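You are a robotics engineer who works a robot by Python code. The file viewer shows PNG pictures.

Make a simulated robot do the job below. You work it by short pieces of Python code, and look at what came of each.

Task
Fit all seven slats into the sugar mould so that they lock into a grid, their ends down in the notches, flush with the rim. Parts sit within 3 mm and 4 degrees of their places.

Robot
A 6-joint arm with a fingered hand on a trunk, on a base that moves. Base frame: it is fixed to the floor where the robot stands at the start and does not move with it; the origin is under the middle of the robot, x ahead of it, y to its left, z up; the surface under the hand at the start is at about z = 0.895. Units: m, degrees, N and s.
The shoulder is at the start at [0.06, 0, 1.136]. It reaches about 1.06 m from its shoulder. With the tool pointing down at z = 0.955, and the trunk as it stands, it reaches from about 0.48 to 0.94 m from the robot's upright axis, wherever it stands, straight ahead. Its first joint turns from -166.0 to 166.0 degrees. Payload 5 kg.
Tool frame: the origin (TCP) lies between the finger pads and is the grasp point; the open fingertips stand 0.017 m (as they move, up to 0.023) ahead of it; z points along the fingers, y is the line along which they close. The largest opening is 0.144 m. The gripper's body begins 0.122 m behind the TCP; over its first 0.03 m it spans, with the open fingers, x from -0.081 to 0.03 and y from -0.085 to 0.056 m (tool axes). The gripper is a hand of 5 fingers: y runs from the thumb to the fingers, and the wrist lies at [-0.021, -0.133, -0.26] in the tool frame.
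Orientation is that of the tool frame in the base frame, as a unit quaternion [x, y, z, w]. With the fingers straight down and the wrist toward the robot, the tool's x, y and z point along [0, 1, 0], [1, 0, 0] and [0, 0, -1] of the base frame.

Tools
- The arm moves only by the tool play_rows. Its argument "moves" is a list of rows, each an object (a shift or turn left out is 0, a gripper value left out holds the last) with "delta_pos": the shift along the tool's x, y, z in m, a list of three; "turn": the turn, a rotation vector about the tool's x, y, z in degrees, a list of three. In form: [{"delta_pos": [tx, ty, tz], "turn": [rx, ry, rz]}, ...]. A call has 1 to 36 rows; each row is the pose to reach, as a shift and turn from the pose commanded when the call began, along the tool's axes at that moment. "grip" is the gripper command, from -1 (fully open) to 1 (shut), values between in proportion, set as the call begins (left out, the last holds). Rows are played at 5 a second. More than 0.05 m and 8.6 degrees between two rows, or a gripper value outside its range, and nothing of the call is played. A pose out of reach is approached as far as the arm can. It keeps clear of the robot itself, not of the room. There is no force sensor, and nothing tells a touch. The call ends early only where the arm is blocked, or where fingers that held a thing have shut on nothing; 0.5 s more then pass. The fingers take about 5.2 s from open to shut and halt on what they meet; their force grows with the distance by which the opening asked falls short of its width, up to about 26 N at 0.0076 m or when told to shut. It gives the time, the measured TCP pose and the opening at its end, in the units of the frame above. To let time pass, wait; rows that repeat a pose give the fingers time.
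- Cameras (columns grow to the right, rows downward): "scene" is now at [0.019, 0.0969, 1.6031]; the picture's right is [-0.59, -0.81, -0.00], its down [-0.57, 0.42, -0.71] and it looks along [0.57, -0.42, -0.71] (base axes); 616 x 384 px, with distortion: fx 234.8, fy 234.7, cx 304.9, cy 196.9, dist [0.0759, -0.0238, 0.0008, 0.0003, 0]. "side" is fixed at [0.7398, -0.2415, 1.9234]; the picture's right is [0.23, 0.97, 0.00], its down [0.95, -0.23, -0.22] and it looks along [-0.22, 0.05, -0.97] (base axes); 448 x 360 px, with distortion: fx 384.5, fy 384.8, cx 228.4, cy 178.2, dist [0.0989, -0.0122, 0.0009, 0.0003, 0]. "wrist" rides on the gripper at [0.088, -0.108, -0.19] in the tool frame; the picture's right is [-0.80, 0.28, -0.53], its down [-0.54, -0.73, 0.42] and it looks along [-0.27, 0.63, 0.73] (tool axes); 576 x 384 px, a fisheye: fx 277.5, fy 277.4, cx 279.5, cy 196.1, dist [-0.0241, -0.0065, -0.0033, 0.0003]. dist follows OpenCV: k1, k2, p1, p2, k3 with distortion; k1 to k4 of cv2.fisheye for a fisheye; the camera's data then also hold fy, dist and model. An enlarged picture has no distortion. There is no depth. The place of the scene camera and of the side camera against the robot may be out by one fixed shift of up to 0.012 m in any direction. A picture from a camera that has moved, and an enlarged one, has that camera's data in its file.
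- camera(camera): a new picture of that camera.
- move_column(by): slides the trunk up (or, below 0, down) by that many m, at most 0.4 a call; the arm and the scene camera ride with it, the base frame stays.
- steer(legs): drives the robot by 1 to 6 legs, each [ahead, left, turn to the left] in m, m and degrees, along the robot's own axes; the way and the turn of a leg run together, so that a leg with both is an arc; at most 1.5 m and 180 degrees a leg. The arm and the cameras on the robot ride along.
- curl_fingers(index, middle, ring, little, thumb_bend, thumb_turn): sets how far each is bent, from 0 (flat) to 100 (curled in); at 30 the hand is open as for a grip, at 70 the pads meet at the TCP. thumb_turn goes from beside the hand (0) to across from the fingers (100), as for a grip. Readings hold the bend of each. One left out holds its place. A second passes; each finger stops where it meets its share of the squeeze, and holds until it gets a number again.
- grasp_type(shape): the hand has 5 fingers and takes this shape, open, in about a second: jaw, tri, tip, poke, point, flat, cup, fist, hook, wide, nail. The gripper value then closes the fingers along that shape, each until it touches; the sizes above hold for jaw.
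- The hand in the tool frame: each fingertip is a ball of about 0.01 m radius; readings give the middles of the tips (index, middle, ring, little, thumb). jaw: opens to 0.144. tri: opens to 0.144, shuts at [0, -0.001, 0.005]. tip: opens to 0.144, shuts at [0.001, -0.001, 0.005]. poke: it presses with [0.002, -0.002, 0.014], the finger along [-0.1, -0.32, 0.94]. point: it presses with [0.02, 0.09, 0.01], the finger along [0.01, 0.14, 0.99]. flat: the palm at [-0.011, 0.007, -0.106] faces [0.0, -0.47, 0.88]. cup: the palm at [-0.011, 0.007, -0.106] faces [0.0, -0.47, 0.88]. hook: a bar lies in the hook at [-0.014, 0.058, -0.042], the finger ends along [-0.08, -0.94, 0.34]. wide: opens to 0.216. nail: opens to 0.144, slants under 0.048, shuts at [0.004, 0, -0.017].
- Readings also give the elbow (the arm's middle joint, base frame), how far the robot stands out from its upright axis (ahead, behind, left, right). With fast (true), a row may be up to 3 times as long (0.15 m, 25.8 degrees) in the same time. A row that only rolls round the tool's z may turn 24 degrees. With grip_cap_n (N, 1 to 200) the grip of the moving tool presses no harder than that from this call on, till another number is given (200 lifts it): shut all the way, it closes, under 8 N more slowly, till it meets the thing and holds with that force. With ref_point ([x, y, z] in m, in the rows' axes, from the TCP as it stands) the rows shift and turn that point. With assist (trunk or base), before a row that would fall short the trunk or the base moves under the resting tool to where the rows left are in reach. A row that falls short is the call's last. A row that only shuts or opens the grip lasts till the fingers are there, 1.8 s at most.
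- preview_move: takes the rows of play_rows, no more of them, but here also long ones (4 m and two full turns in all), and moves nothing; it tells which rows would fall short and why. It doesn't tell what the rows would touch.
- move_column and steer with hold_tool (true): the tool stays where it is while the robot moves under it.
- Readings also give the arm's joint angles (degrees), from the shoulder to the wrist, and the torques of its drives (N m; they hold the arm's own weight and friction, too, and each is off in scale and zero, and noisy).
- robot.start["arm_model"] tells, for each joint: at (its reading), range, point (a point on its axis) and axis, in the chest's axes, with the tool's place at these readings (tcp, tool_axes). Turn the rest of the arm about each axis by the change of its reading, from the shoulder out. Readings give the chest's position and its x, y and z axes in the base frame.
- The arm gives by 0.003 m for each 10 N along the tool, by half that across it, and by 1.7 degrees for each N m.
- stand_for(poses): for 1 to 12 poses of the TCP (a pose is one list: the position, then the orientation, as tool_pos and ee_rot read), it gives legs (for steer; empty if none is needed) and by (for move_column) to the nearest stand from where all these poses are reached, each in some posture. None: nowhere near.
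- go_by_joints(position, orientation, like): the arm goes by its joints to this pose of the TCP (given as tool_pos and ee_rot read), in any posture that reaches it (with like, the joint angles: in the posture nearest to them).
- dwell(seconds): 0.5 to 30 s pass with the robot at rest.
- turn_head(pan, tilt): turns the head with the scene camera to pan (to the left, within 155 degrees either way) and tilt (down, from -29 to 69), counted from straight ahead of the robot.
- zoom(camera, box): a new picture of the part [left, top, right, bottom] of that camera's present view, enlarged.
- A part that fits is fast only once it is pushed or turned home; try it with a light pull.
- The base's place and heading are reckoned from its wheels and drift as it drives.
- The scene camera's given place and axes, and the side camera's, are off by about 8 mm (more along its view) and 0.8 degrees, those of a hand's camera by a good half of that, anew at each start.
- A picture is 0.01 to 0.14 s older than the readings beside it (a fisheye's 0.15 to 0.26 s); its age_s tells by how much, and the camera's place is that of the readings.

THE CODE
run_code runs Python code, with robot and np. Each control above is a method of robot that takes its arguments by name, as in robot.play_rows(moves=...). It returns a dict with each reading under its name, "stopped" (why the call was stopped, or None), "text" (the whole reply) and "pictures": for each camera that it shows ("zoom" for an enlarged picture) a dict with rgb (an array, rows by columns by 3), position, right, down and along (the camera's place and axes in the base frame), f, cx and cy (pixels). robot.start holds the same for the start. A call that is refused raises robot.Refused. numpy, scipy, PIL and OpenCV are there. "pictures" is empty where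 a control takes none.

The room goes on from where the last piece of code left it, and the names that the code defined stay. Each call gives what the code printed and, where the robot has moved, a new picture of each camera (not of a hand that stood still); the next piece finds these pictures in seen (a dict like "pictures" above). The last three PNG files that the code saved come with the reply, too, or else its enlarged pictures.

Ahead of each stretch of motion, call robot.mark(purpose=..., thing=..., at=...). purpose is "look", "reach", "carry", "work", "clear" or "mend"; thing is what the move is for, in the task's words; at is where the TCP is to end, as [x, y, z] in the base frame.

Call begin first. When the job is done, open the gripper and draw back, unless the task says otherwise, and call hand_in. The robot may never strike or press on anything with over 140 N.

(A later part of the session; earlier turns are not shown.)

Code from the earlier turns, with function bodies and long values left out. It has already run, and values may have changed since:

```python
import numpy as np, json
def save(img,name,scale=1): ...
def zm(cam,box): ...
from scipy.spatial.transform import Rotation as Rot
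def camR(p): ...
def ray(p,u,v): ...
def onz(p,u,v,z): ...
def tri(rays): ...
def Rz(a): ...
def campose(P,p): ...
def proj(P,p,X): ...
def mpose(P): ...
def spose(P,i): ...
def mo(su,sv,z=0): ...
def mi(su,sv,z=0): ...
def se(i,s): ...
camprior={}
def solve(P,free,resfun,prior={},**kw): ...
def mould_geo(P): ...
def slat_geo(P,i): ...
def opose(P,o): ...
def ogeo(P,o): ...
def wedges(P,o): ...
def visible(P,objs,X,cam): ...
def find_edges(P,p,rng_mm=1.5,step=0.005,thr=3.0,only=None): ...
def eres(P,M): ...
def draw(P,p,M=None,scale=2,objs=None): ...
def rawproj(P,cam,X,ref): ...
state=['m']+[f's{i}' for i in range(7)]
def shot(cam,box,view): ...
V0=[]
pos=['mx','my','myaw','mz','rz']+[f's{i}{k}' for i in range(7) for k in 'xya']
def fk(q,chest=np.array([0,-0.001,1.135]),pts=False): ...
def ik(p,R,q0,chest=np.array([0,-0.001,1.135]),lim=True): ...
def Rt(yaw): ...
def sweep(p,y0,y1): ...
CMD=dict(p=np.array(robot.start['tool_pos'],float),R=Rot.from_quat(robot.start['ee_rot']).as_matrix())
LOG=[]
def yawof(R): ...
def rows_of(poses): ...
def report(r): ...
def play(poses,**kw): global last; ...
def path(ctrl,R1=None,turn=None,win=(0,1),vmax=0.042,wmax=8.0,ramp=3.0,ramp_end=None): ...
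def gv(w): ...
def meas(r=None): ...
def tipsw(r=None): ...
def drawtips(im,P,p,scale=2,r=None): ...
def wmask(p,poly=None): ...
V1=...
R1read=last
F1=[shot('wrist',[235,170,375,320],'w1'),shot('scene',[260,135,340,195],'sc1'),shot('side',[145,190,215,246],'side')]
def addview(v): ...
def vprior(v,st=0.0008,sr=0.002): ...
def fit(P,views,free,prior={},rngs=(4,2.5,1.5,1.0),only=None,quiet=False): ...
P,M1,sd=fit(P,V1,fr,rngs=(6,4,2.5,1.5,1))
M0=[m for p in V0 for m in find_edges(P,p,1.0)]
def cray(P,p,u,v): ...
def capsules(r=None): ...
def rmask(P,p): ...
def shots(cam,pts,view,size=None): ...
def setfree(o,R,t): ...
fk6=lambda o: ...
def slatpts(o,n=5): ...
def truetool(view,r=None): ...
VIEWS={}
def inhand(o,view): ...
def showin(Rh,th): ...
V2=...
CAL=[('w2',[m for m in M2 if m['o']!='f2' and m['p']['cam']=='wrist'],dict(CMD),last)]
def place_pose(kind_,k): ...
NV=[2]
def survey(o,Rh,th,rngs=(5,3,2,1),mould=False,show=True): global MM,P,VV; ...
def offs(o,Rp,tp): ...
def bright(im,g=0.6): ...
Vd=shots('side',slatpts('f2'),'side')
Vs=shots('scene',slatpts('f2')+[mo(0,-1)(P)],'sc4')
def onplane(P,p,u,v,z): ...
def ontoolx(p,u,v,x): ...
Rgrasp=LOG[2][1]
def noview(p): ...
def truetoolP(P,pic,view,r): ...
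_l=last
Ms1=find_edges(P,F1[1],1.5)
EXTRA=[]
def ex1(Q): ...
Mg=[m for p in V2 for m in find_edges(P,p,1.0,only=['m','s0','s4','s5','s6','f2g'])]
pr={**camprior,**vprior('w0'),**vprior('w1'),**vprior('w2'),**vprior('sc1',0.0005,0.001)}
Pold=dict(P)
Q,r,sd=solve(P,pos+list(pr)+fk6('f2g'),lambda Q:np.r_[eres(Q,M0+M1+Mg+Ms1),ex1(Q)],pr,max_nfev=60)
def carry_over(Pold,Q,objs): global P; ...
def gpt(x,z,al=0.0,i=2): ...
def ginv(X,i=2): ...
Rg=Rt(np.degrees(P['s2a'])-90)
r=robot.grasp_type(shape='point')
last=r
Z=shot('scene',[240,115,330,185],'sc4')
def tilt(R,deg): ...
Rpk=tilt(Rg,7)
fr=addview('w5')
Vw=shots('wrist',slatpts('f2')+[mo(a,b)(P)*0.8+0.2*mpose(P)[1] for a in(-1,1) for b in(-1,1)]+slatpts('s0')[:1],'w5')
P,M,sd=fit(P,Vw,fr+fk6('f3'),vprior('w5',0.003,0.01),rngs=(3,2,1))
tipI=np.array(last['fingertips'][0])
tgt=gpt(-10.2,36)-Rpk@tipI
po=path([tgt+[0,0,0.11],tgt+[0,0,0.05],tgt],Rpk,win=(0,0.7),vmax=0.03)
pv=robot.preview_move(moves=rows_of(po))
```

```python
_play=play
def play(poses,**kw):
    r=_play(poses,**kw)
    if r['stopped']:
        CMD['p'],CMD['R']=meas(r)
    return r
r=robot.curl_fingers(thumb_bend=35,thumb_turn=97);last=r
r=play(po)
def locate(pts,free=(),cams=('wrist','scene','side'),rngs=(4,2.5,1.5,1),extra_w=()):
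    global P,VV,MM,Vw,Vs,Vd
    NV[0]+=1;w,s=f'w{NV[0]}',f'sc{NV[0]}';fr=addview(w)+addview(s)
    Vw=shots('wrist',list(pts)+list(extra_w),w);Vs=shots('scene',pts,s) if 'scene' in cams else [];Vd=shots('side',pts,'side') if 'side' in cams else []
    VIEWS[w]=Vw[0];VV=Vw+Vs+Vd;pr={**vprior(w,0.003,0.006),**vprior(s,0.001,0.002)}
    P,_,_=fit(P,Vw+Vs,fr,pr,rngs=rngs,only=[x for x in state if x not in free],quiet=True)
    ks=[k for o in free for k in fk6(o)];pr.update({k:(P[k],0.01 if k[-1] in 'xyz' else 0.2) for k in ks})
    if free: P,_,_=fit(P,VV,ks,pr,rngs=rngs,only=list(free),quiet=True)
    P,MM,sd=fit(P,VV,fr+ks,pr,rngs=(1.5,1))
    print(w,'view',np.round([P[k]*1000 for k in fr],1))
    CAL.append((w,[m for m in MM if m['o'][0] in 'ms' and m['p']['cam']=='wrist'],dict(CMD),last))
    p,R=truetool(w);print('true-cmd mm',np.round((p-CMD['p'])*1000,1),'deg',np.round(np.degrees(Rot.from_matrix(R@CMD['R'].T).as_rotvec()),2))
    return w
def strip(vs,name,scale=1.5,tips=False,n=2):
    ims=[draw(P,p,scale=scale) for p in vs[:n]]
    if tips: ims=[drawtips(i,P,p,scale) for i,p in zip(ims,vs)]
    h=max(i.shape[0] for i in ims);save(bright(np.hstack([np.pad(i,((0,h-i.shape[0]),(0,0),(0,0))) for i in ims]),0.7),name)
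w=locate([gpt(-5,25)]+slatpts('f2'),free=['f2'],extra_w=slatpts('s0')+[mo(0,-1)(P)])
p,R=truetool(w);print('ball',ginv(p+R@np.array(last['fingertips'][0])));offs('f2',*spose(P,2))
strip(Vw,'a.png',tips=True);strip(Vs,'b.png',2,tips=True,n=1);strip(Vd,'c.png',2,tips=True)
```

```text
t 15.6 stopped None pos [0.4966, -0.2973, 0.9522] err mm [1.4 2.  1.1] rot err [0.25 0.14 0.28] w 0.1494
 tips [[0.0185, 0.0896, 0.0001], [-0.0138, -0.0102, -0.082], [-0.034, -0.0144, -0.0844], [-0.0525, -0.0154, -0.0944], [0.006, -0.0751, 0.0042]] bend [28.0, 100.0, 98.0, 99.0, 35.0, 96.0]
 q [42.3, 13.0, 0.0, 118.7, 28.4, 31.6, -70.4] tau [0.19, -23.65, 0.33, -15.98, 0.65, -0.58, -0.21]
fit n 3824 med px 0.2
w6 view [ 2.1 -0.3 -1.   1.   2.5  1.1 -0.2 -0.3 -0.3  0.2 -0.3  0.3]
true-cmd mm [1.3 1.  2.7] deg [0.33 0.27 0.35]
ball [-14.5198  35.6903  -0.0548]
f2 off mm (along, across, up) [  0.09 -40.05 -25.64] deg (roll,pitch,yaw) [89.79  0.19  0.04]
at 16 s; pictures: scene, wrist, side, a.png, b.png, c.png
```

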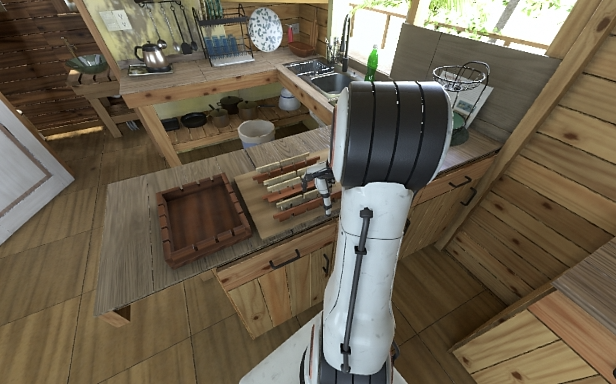

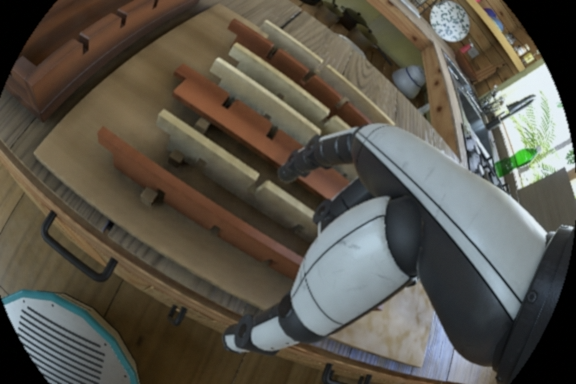

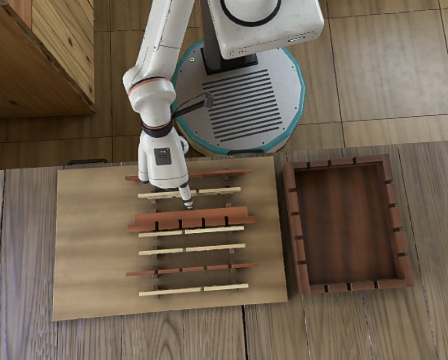

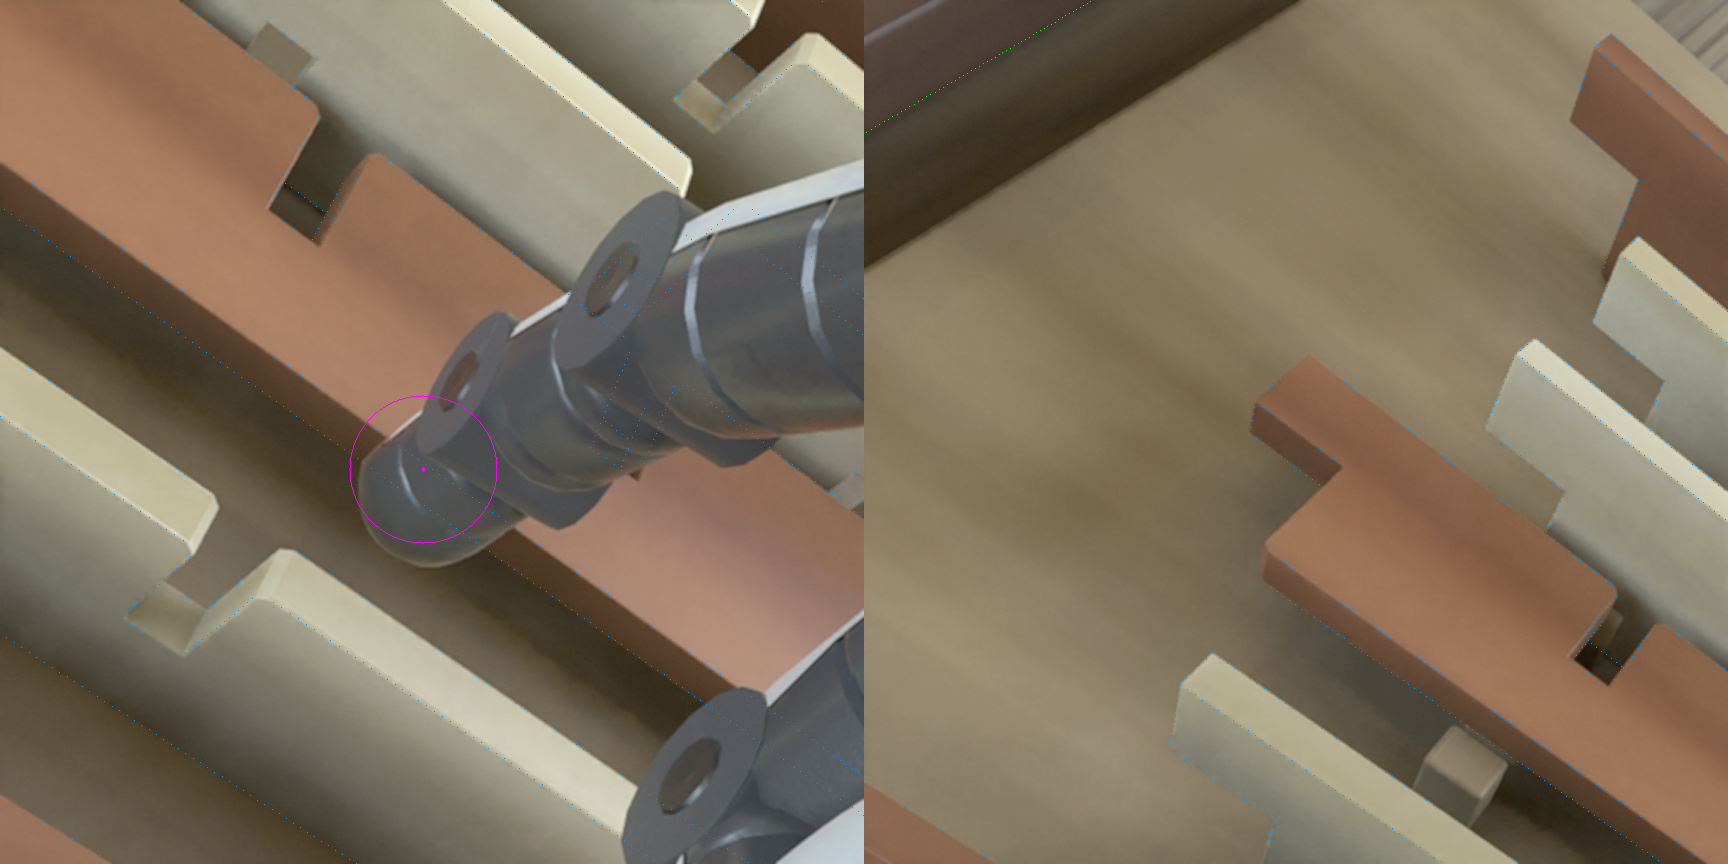

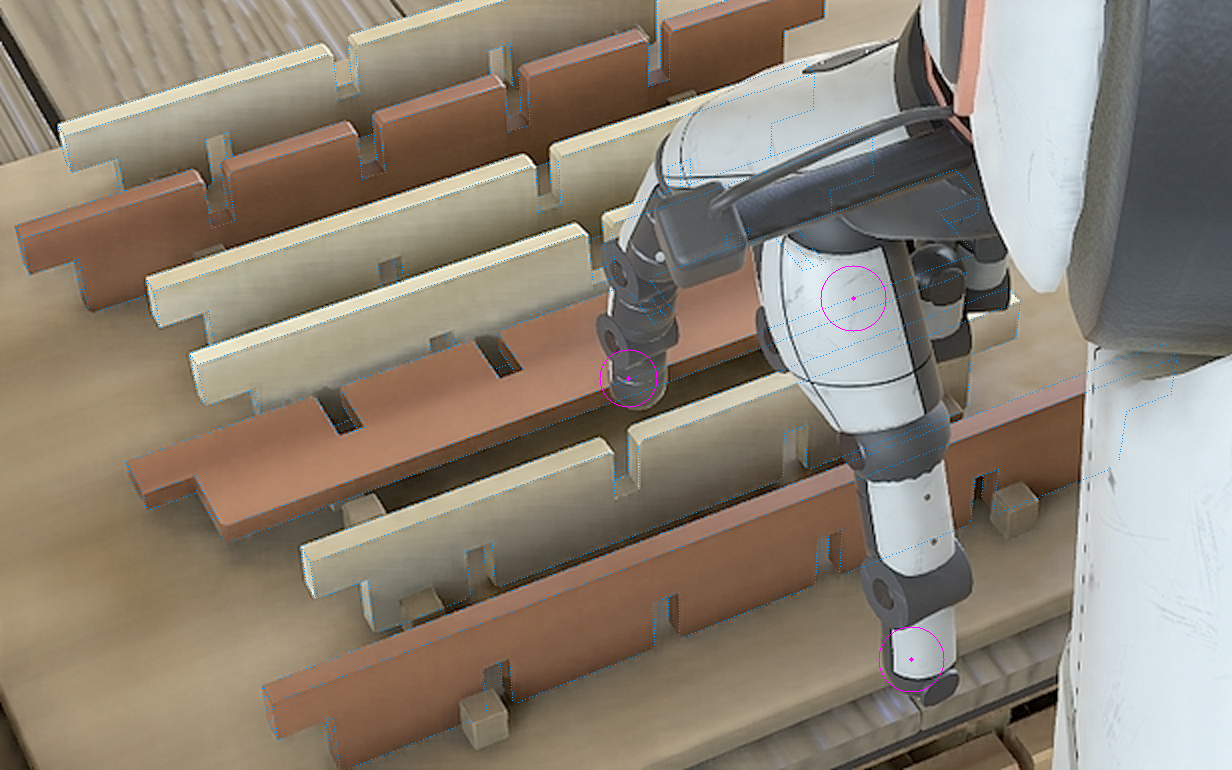

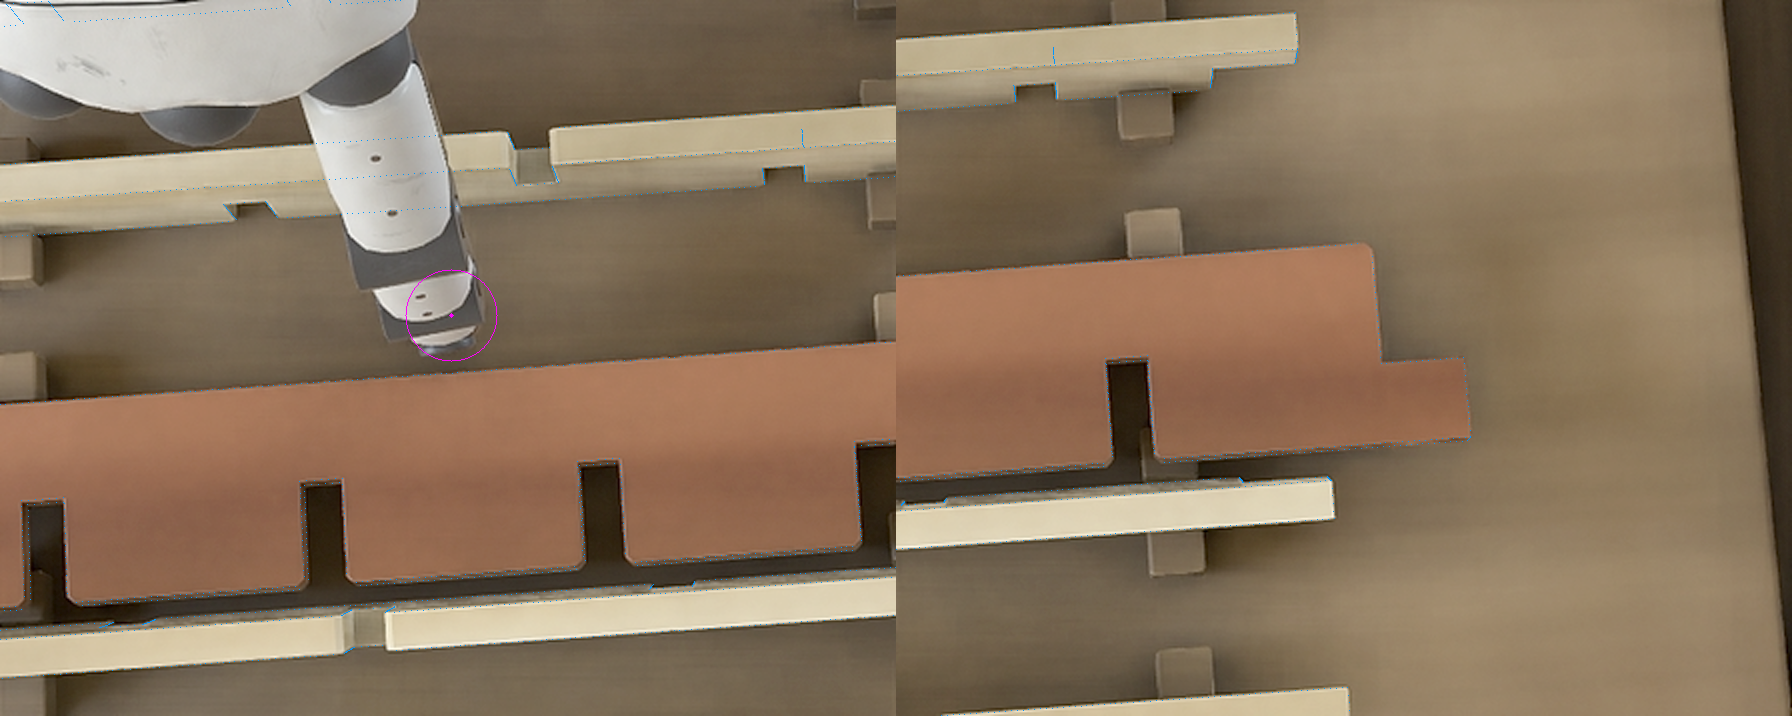

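```python
def peg_geo(P):
    E=[];Bx=[]
    for i in range(7):
        y0=-(i-2)*P['pp']
        for s in(-1,1):
            for q in(-1,1):
                xs=sorted([q*P['pa']-P['pw']/2,q*P['pa']+P['pw']/2]);ys=sorted([y0+s*P['pi'],y0+s*P['po']]);z0=-P['H'];z1=z0+P['ph']
                Bx.append(((xs[0],ys[0],z0),(xs[1],ys[1],z1)))
                for x in xs: E.append(((x,ys[0],z1),(x,ys[1],z1)))
                for y in ys: E.append(((xs[0],y,z1),(xs[1],y,z1)))
                for x in xs:
                    for y in ys: E.append(((x,y,z0),(x,y,z1)))
    return np.array(E),np.array(Bx)
_opose,_ogeo=opose,ogeo
def opose(P,o): return spose(P,2) if o=='p' else _opose(P,o)
def ogeo(P,o): return peg_geo(P) if o=='p' else _ogeo(P,o)
P.update(pp=0.048,pa=0.098,pw=0.012,pi=0.0053,po=0.0155,ph=0.0135)
vs=V0[:6]+V0[12:14]+V0[18:]+V1+V2+VV
for p in vs:
    if 'p' not in p['objs']: p['objs']=p['objs']+['p']
P,M,sd=fit(P,vs,['pp','pa','pw','pi','po','ph'],rngs=(1.5,1,0.8),only=['p'])
print([(k,round(P[k]*1000,2),round(sd[k]*1000,2)) for k in ['pp','pa','pw','pi','po','ph']])
state.append('p')
X,e=tri([cray(P,Vw[0],428/1.5-.17,498/1.5-.17),cray(P,Vs[0],638/2-.25,383/2-.25),cray(P,Vd[0],441/2-.25,311/2-.25)]);print(ginv(X),e)
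P,M,sd=fit(P,VV,fk6('f3'),rngs=(2,1),only=['f3']);offs('f3',*spose(P,3))
strip([V2[2],Vw[3]],'a.png');strip(Vd[1:],'b.png',2)
```

```text
fit n 1508 med px 0.39
[('pp', np.float64(48.02), np.float64(0.02)), ('pa', np.float64(98.02), np.float64(0.02)), ('pw', np.float64(11.92), np.float64(0.04)), ('pi', np.float64(5.2), np.float64(0.06)), ('po', np.float64(15.91), np.float64(0.03)), ('ph', np.float64(13.36), np.float64(0.07))]
[-15.9497  31.6037  -2.1472] [np.float64(0.00037137492810965423), np.float64(0.00029252092176454755), np.float64(0.0006634940357105356)]
fit n 696 med px 0.18
f3 off mm (along, across, up) [ 0.09 -4.91  0.18] deg (roll,pitch,yaw) [5.12 0.04 0.03]
at 16 s; pictures: a.png, b.png
```

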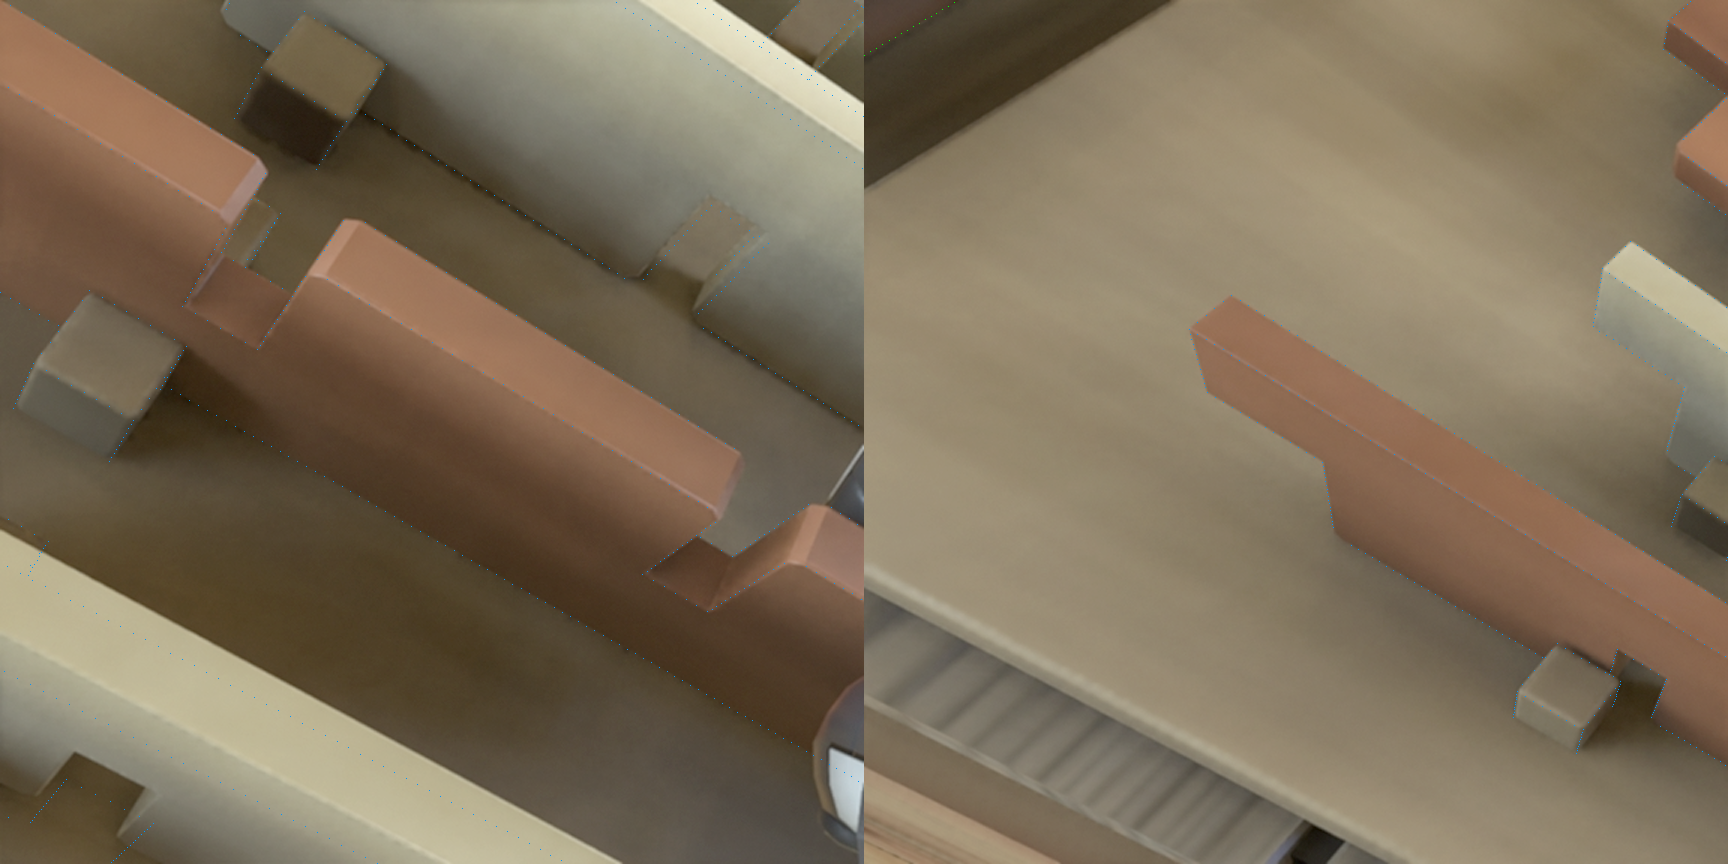

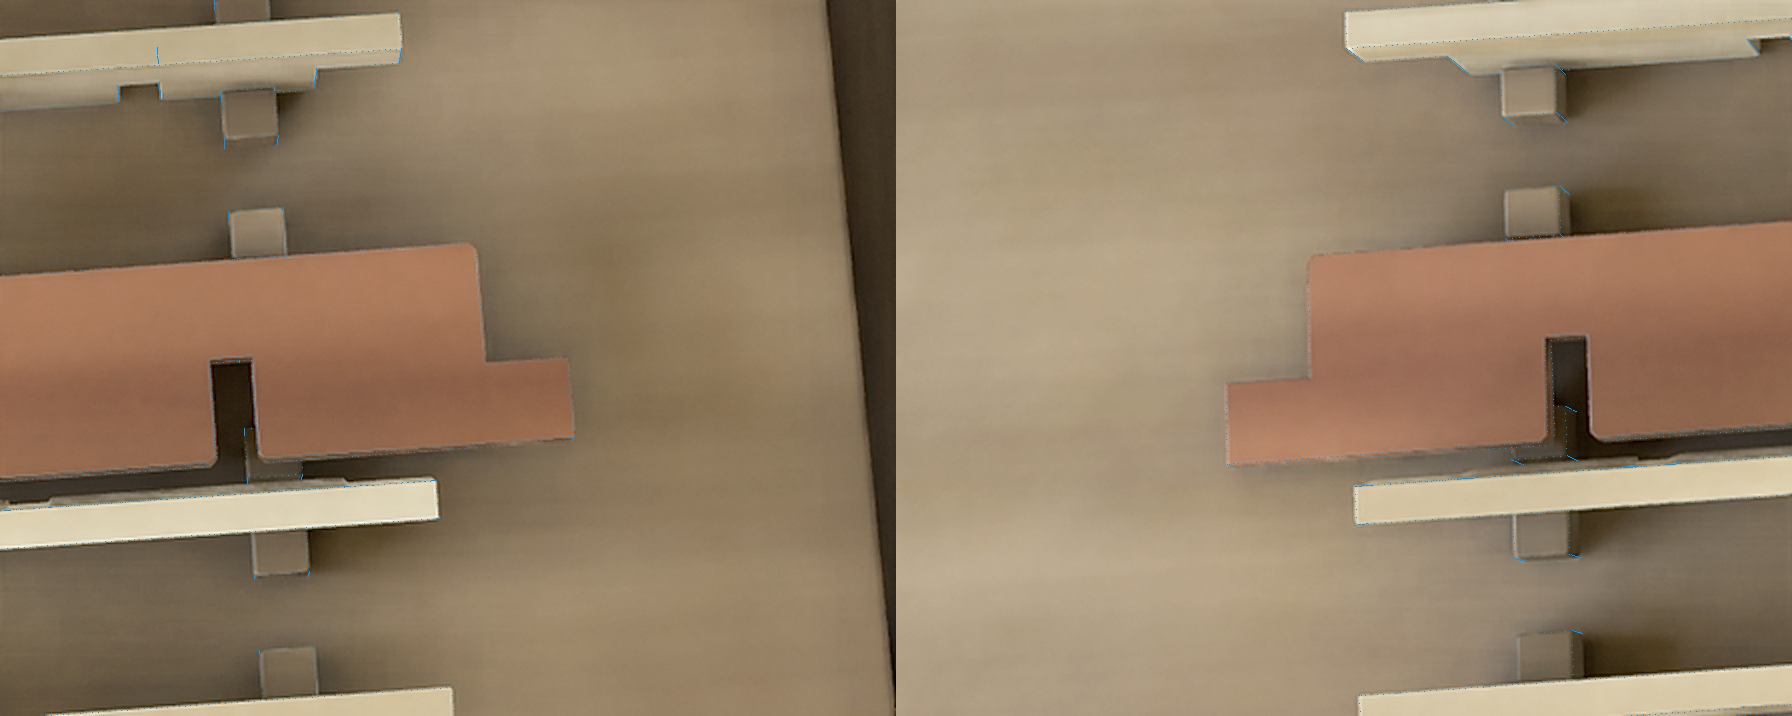

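```python
Rs,ts=spose(P,2)
def gd(dx,dz): return (-Rs[:,1]*dx+np.array([0,0,dz]))/1000
pk0=CMD['p'].copy()
po=[(pk0+gd(*d),CMD['R']) for d in((2.5,0),(4.8,-0.8),(5.2,-2.5),(5.1,-4.5),(4.9,-6.5),(4.6,-8.5),(4.2,-10))]
r=play(po)
def seesaw(al,xc=-4.5):
    a=np.radians(al);l=(5.4-xc-8*np.sin(a))/np.cos(a)
    top=np.array([5.4,13.8])+(43.7-l)*np.array([np.cos(a),np.sin(a)])+4*np.array([-np.sin(a),np.cos(a)])
    setfree('f2',Rs@Rot.from_rotvec([np.pi/2-a,0,0]).as_matrix(),gpt(*top))
Zs=[shot('wrist',[165,45,315,195],None),shot('scene',[255,155,335,215],None)]
save(bright(Zs[0]['rgb']),'a.png',1.5);save(bright(Zs[1]['rgb']),'b.png',2)
```

```text
t 17.2 stopped None pos [0.5004, -0.2998, 0.9413] err mm [1.  0.2 0.2] rot err [0.24 0.14 0.21] w 0.1494
 tips [[0.0185, 0.0896, 0.0001], [-0.0138, -0.0102, -0.082], [-0.034, -0.0144, -0.0844], [-0.0525, -0.0154, -0.0944], [0.006, -0.0751, 0.0042]] bend [28.0, 100.0, 98.0, 99.0, 35.0, 96.0]
 q [42.2, 14.5, 0.0, 118.4, 30.1, 30.3, -71.6] tau [-0.25, -23.17, -0.52, -14.91, 0.77, -0.55, -0.26]
at 17 s; pictures: scene, wrist, side, a.png, b.png
```

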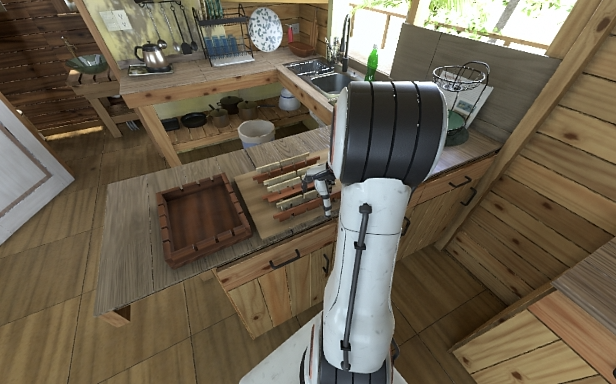

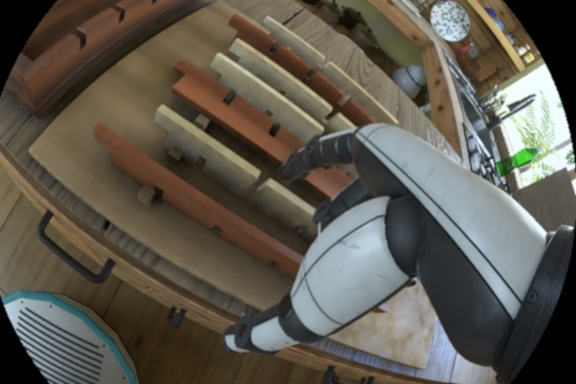

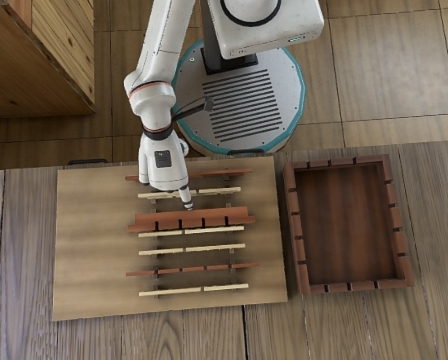

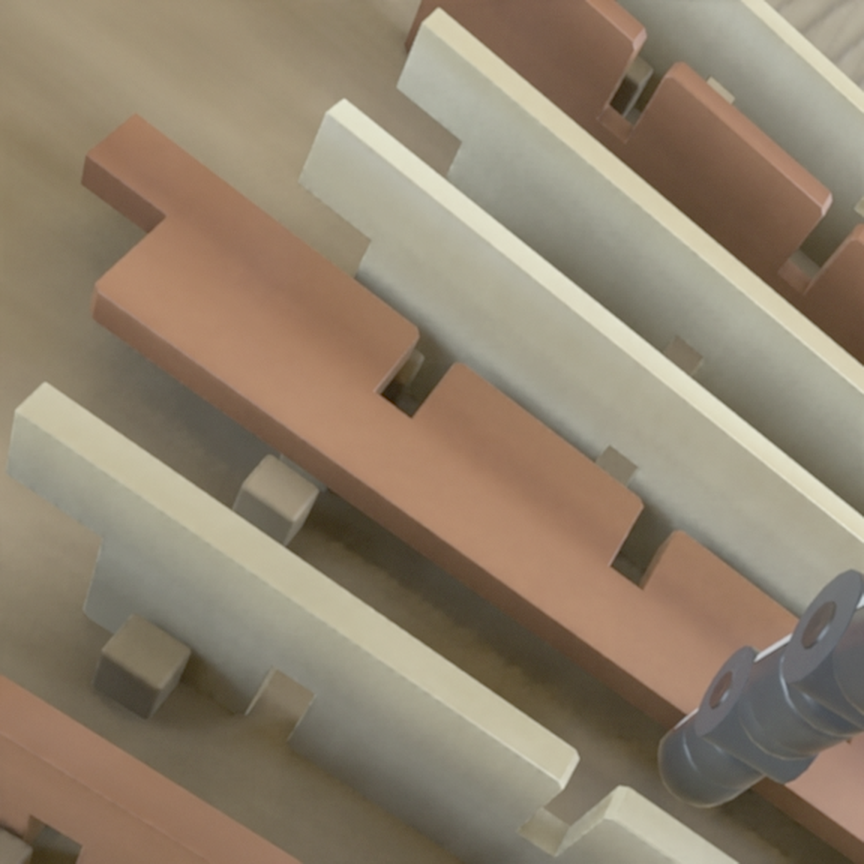

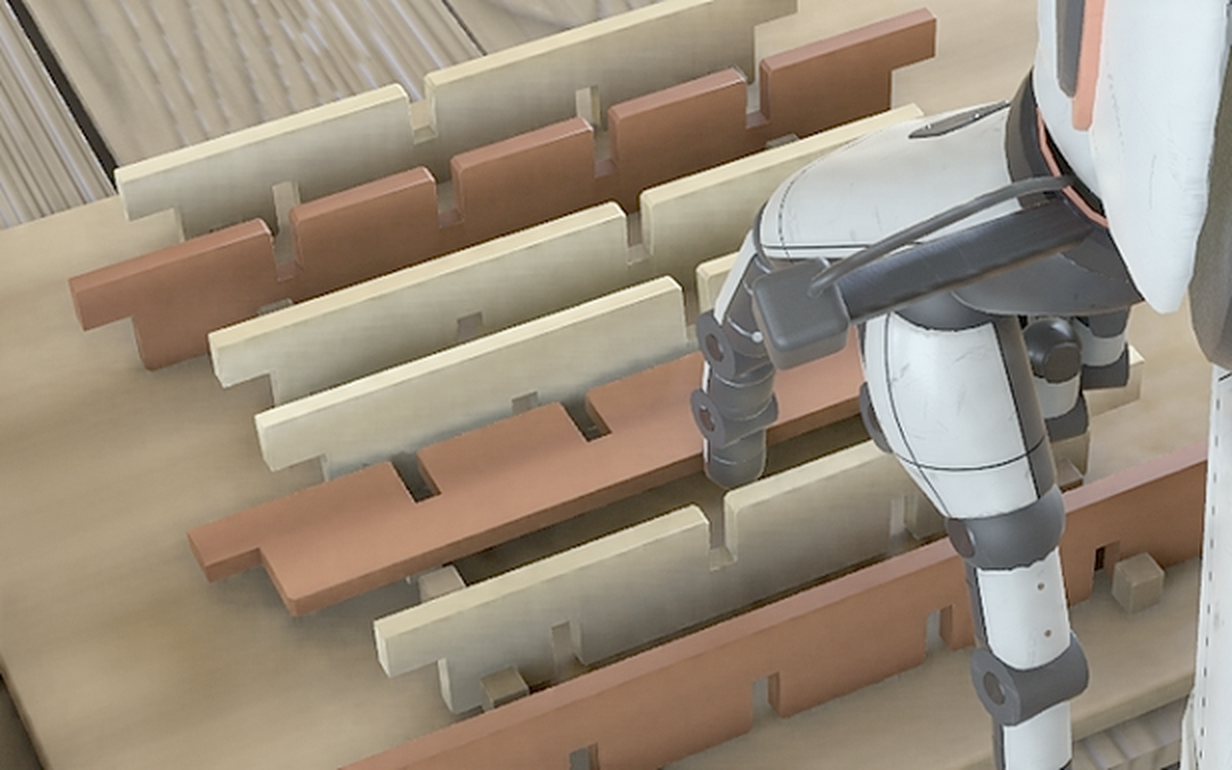

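```python
w=locate([gpt(-5,20)]+slatpts('f2'),free=['f2'],extra_w=slatpts('s0')+[mo(0,-1)(P)])
p,R=truetool(w);print('ball',ginv(p+R@np.array(last['fingertips'][0])));offs('f2',*spose(P,2))
TW=shot('wrist',[260,140,330,210],w)
strip([TW],'a.png',2);strip(Vs,'b.png',2,n=1);strip(Vd,'c.png',3,n=1)
```

```text
fit n 4112 med px 0.21
w7 view [ 1.4 -0.8 -0.7 -0.2 -1.1  0.7 -0.  -0.2 -0.6  0.2 -0.1  0.4]
true-cmd mm [ 1.8 -0.7  1.8] deg [0.17 0.12 0.23]
ball [-9.4356 25.0627 -1.8537]
f2 off mm (along, across, up) [  0.07 -40.05 -25.67] deg (roll,pitch,yaw) [89.8   0.17  0.07]
at 17 s; pictures: a.png, b.png, c.png
```

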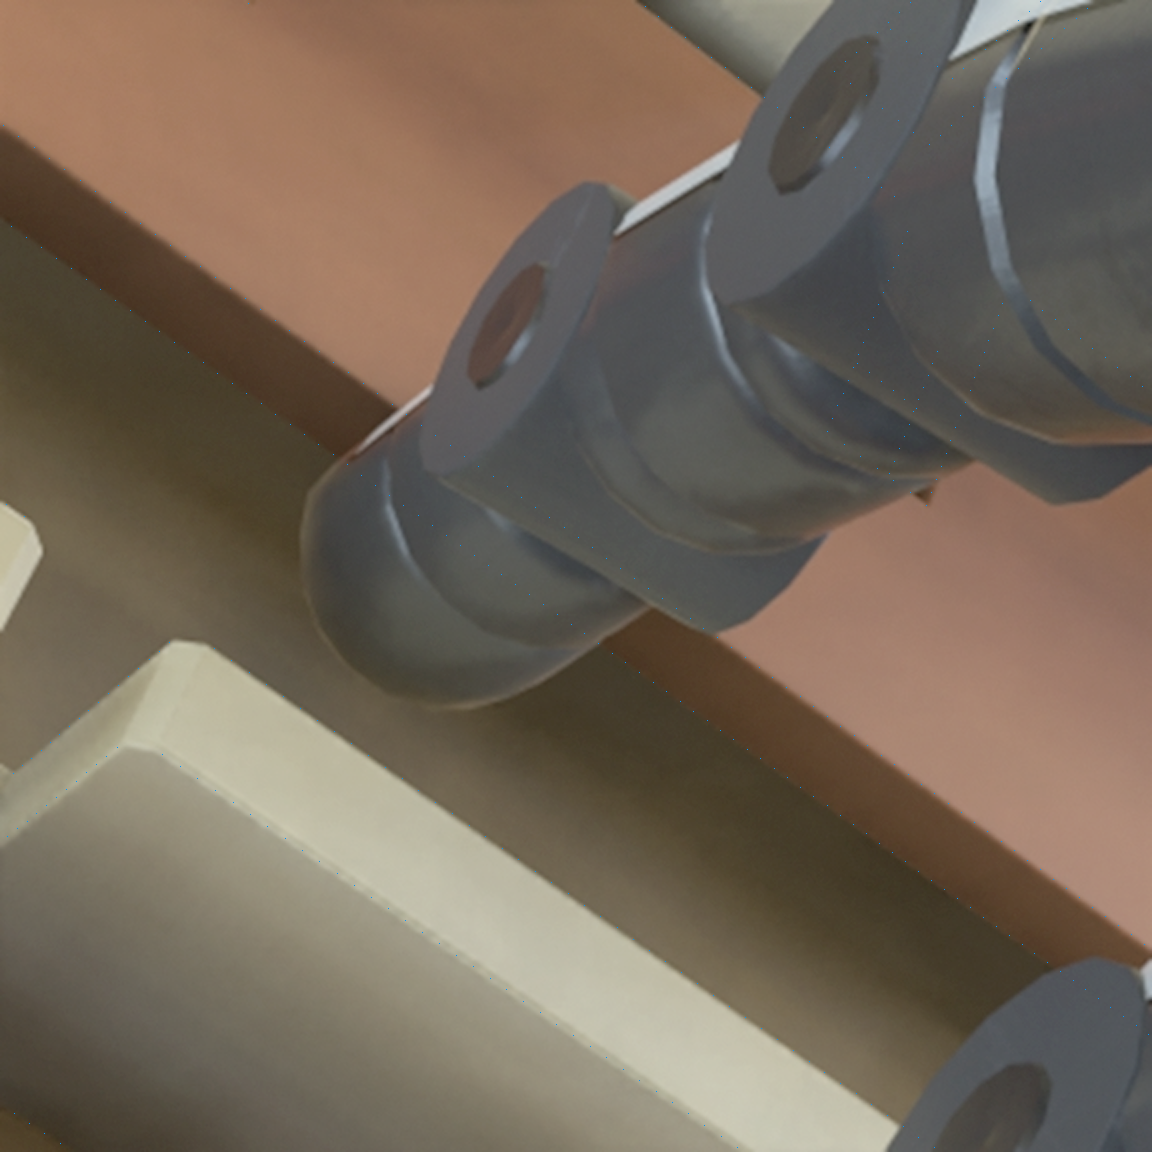

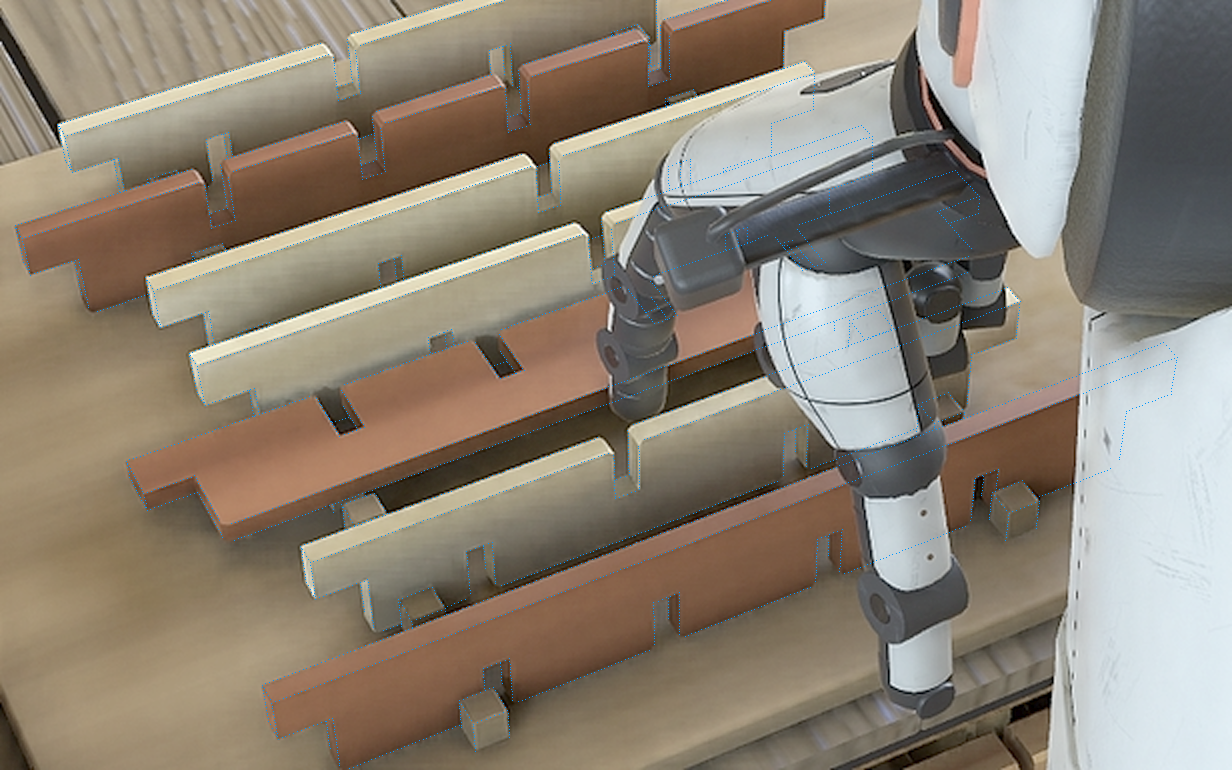

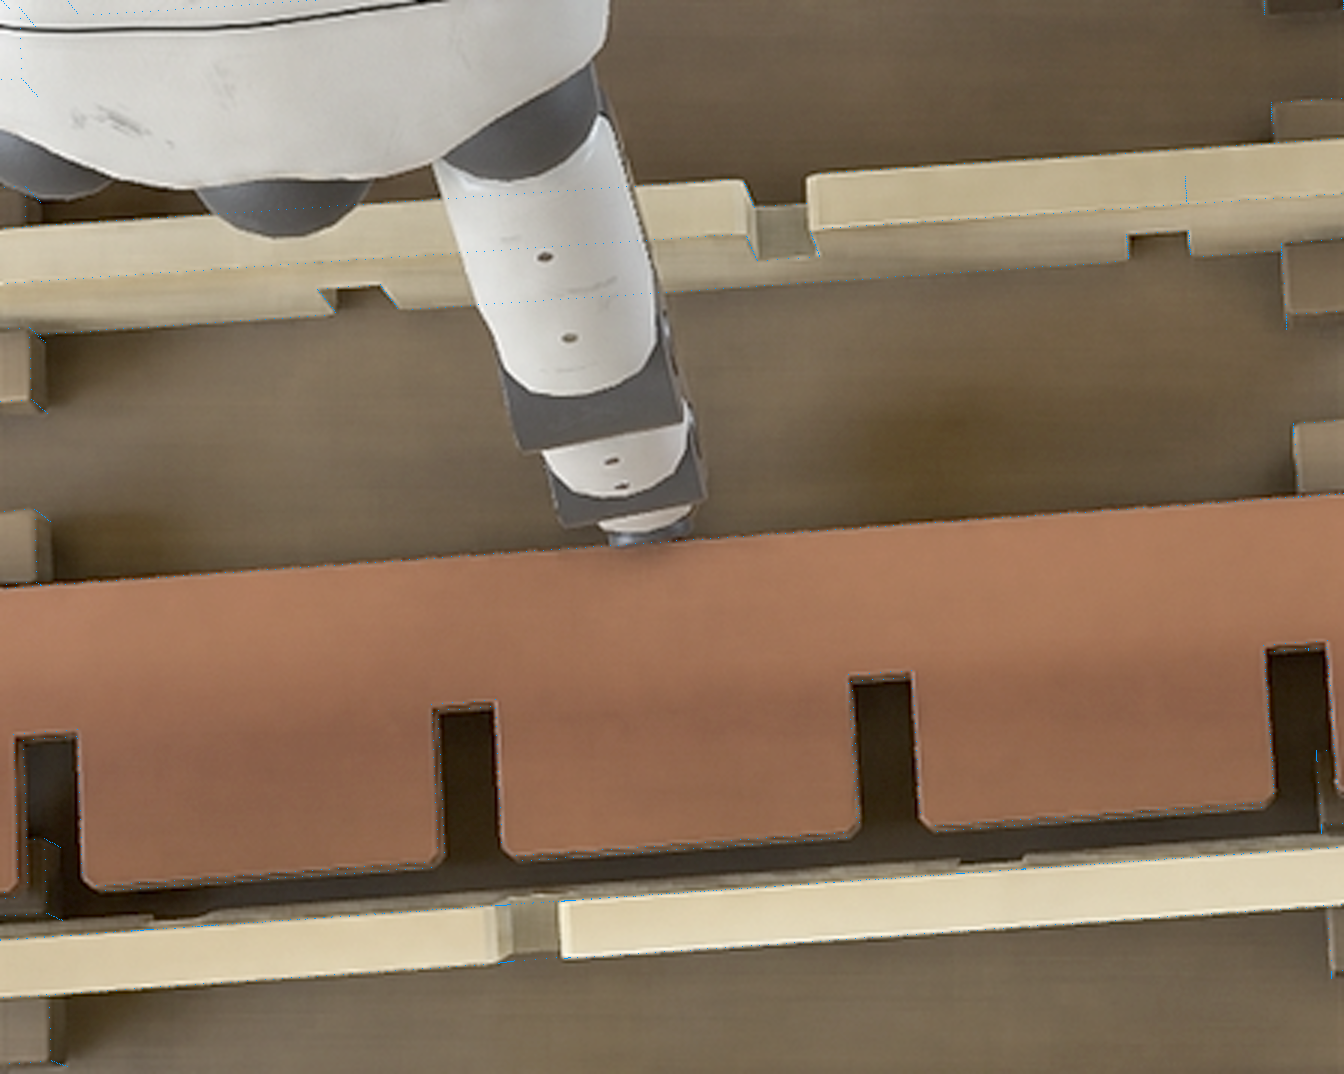

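```python
pk1=CMD['p'].copy()
po=[(pk1+gd(*d),CMD['R']) for d in((0,4),(1.5,8.5),(4.2,9.5),(5,7.5),(5,5),(4.9,2.5),(4.6,0),(4.3,-1.5))]
r=play(po)
Zs=[shot('wrist',[165,45,315,195],None),shot('scene',[255,155,335,215],None),shot('side',[150,185,225,245],None)]
save(bright(Zs[0]['rgb']),'a.png',1.5);save(bright(Zs[1]['rgb']),'b.png',1.5);save(bright(Zs[2]['rgb']),'c.png',2)
```

```text
t 19.0 stopped None pos [0.5041, -0.2995, 0.9435] err mm [0.5 1.2 3.9] rot err [ 0.09 -0.75  0.3 ] w 0.1472
 tips [[0.0183, 0.0861, 0.0014], [-0.0138, -0.0102, -0.082], [-0.034, -0.0144, -0.0844], [-0.0525, -0.0154, -0.0944], [0.006, -0.0751, 0.0042]] bend [29.0, 100.0, 98.0, 99.0, 35.0, 96.0]
 q [42.1, 14.6, 0.0, 118.3, 31.9, 30.0, -72.9] tau [-0.2, -20.48, -0.37, -13.6, 0.52, -0.64, -0.11]
at 19 s; pictures: scene, wrist, side, a.png, b.png, c.png
```

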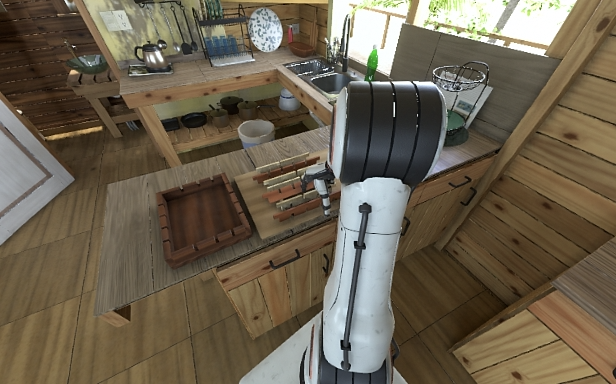

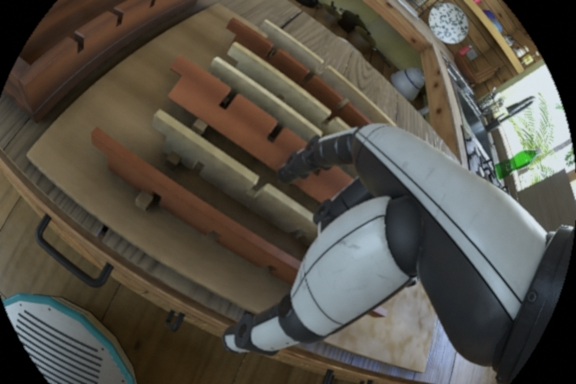

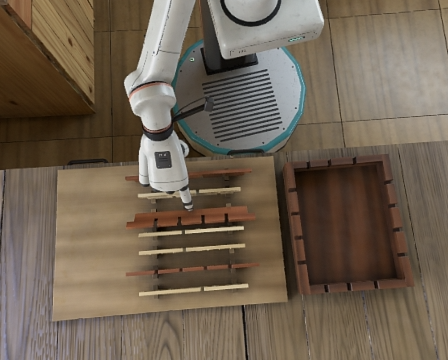

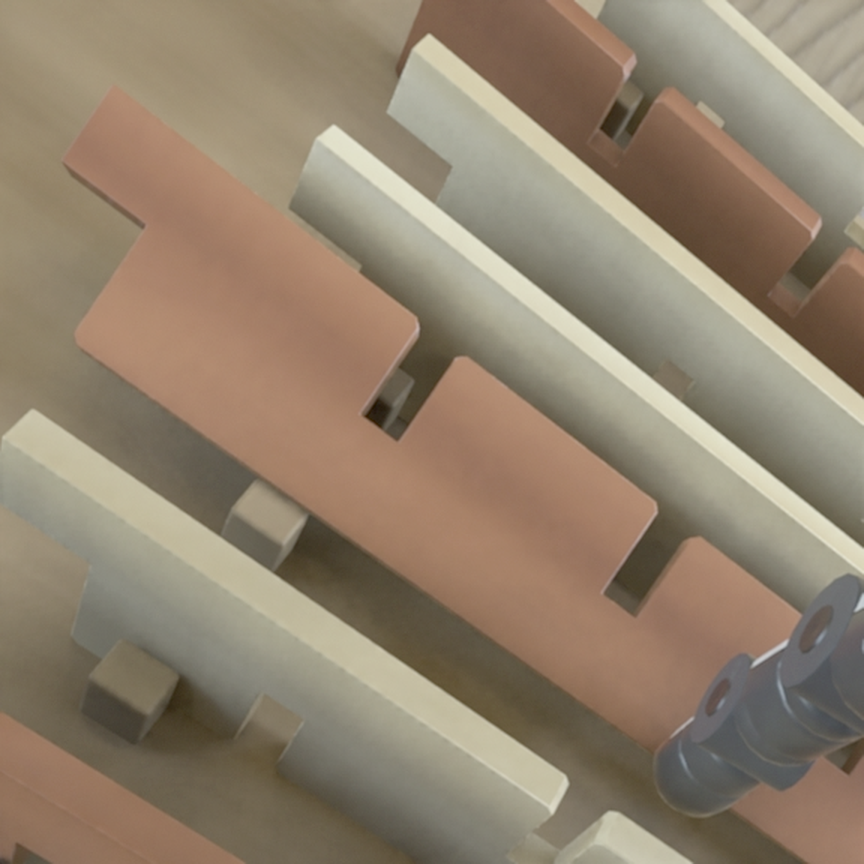

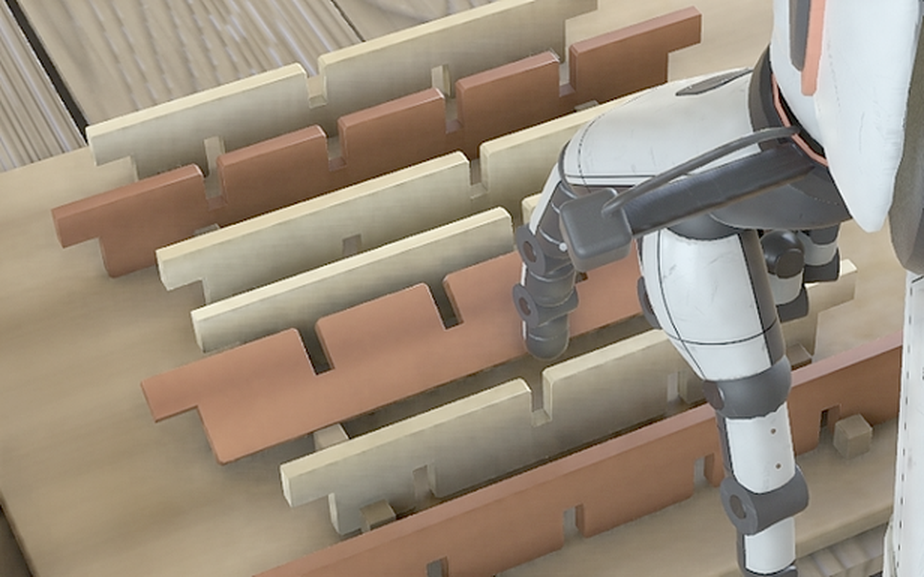

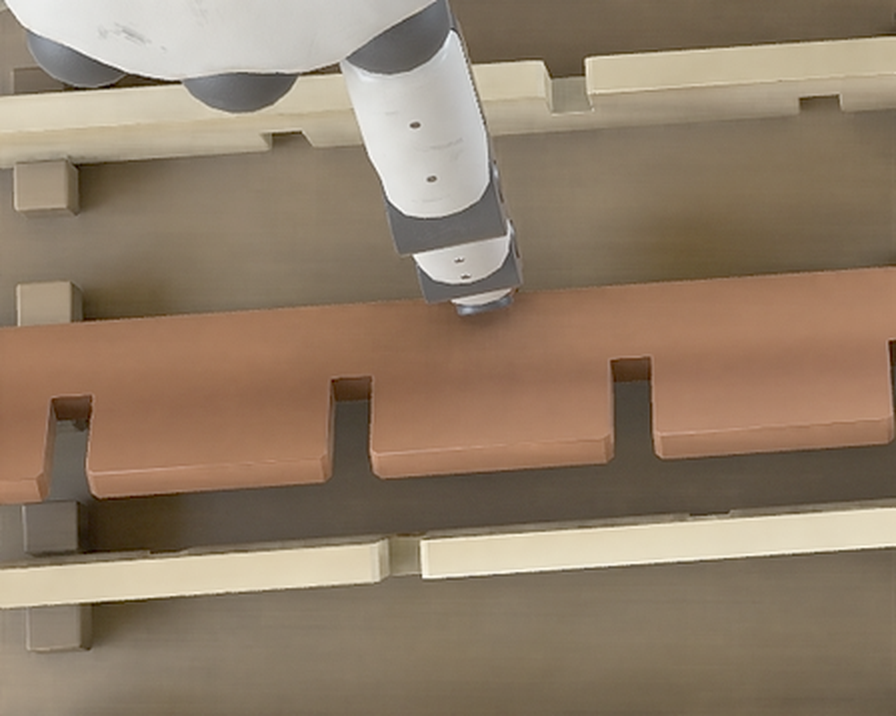

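```python
seesaw(28,-5.3)
w=locate([gpt(-5,20)]+slatpts('f2'),free=['f2'],extra_w=slatpts('s0')+[mo(0,-1)(P)])
def section(o='f2',i=2):
    R,t=opose(P,o)
    for al in(-0.098,0.098):
        print(al,[np.round(ginv(R@np.array([al,y,z])+t,i)[:2],1).tolist() for y,z in((0.004,-P['H']),(-0.004,-P['H']),(-0.004,0),(0.004,0))])
p,R=truetool(w);print('ball',ginv(p+R@np.array(last['fingertips'][0])));offs('f2',*spose(P,2));section()
TW2=shot('wrist',[260,140,330,210],w);TP=shot('wrist',[170,95,235,160],w)
strip([TW2,TP],'a.png',1.5);strip(Vd[1:],'c.png',2,n=2)
```

```text
fit n 4073 med px 0.23
w8 view [ 2.4 -0.8  0.3  2.8  2.   2.9 -0.1 -0.3 -0.5  0.3 -0.3  0.4]
true-cmd mm [ 1.2 -0.5  4.9] deg [ 0.07 -0.51  0.39]
ball [-9.3813 26.6901 -1.8142]
f2 off mm (along, across, up) [  0.   -31.98  -5.92] deg (roll,pitch,yaw) [54.96  0.03 -0.02]
-0.098 [[-6.1, 16.0], [-1.5, 9.5], [34.3, 34.5], [29.7, 41.1]]
0.098 [[-6.1, 15.9], [-1.5, 9.4], [34.3, 34.4], [29.7, 41.0]]
at 19 s; pictures: a.png, c.png
```

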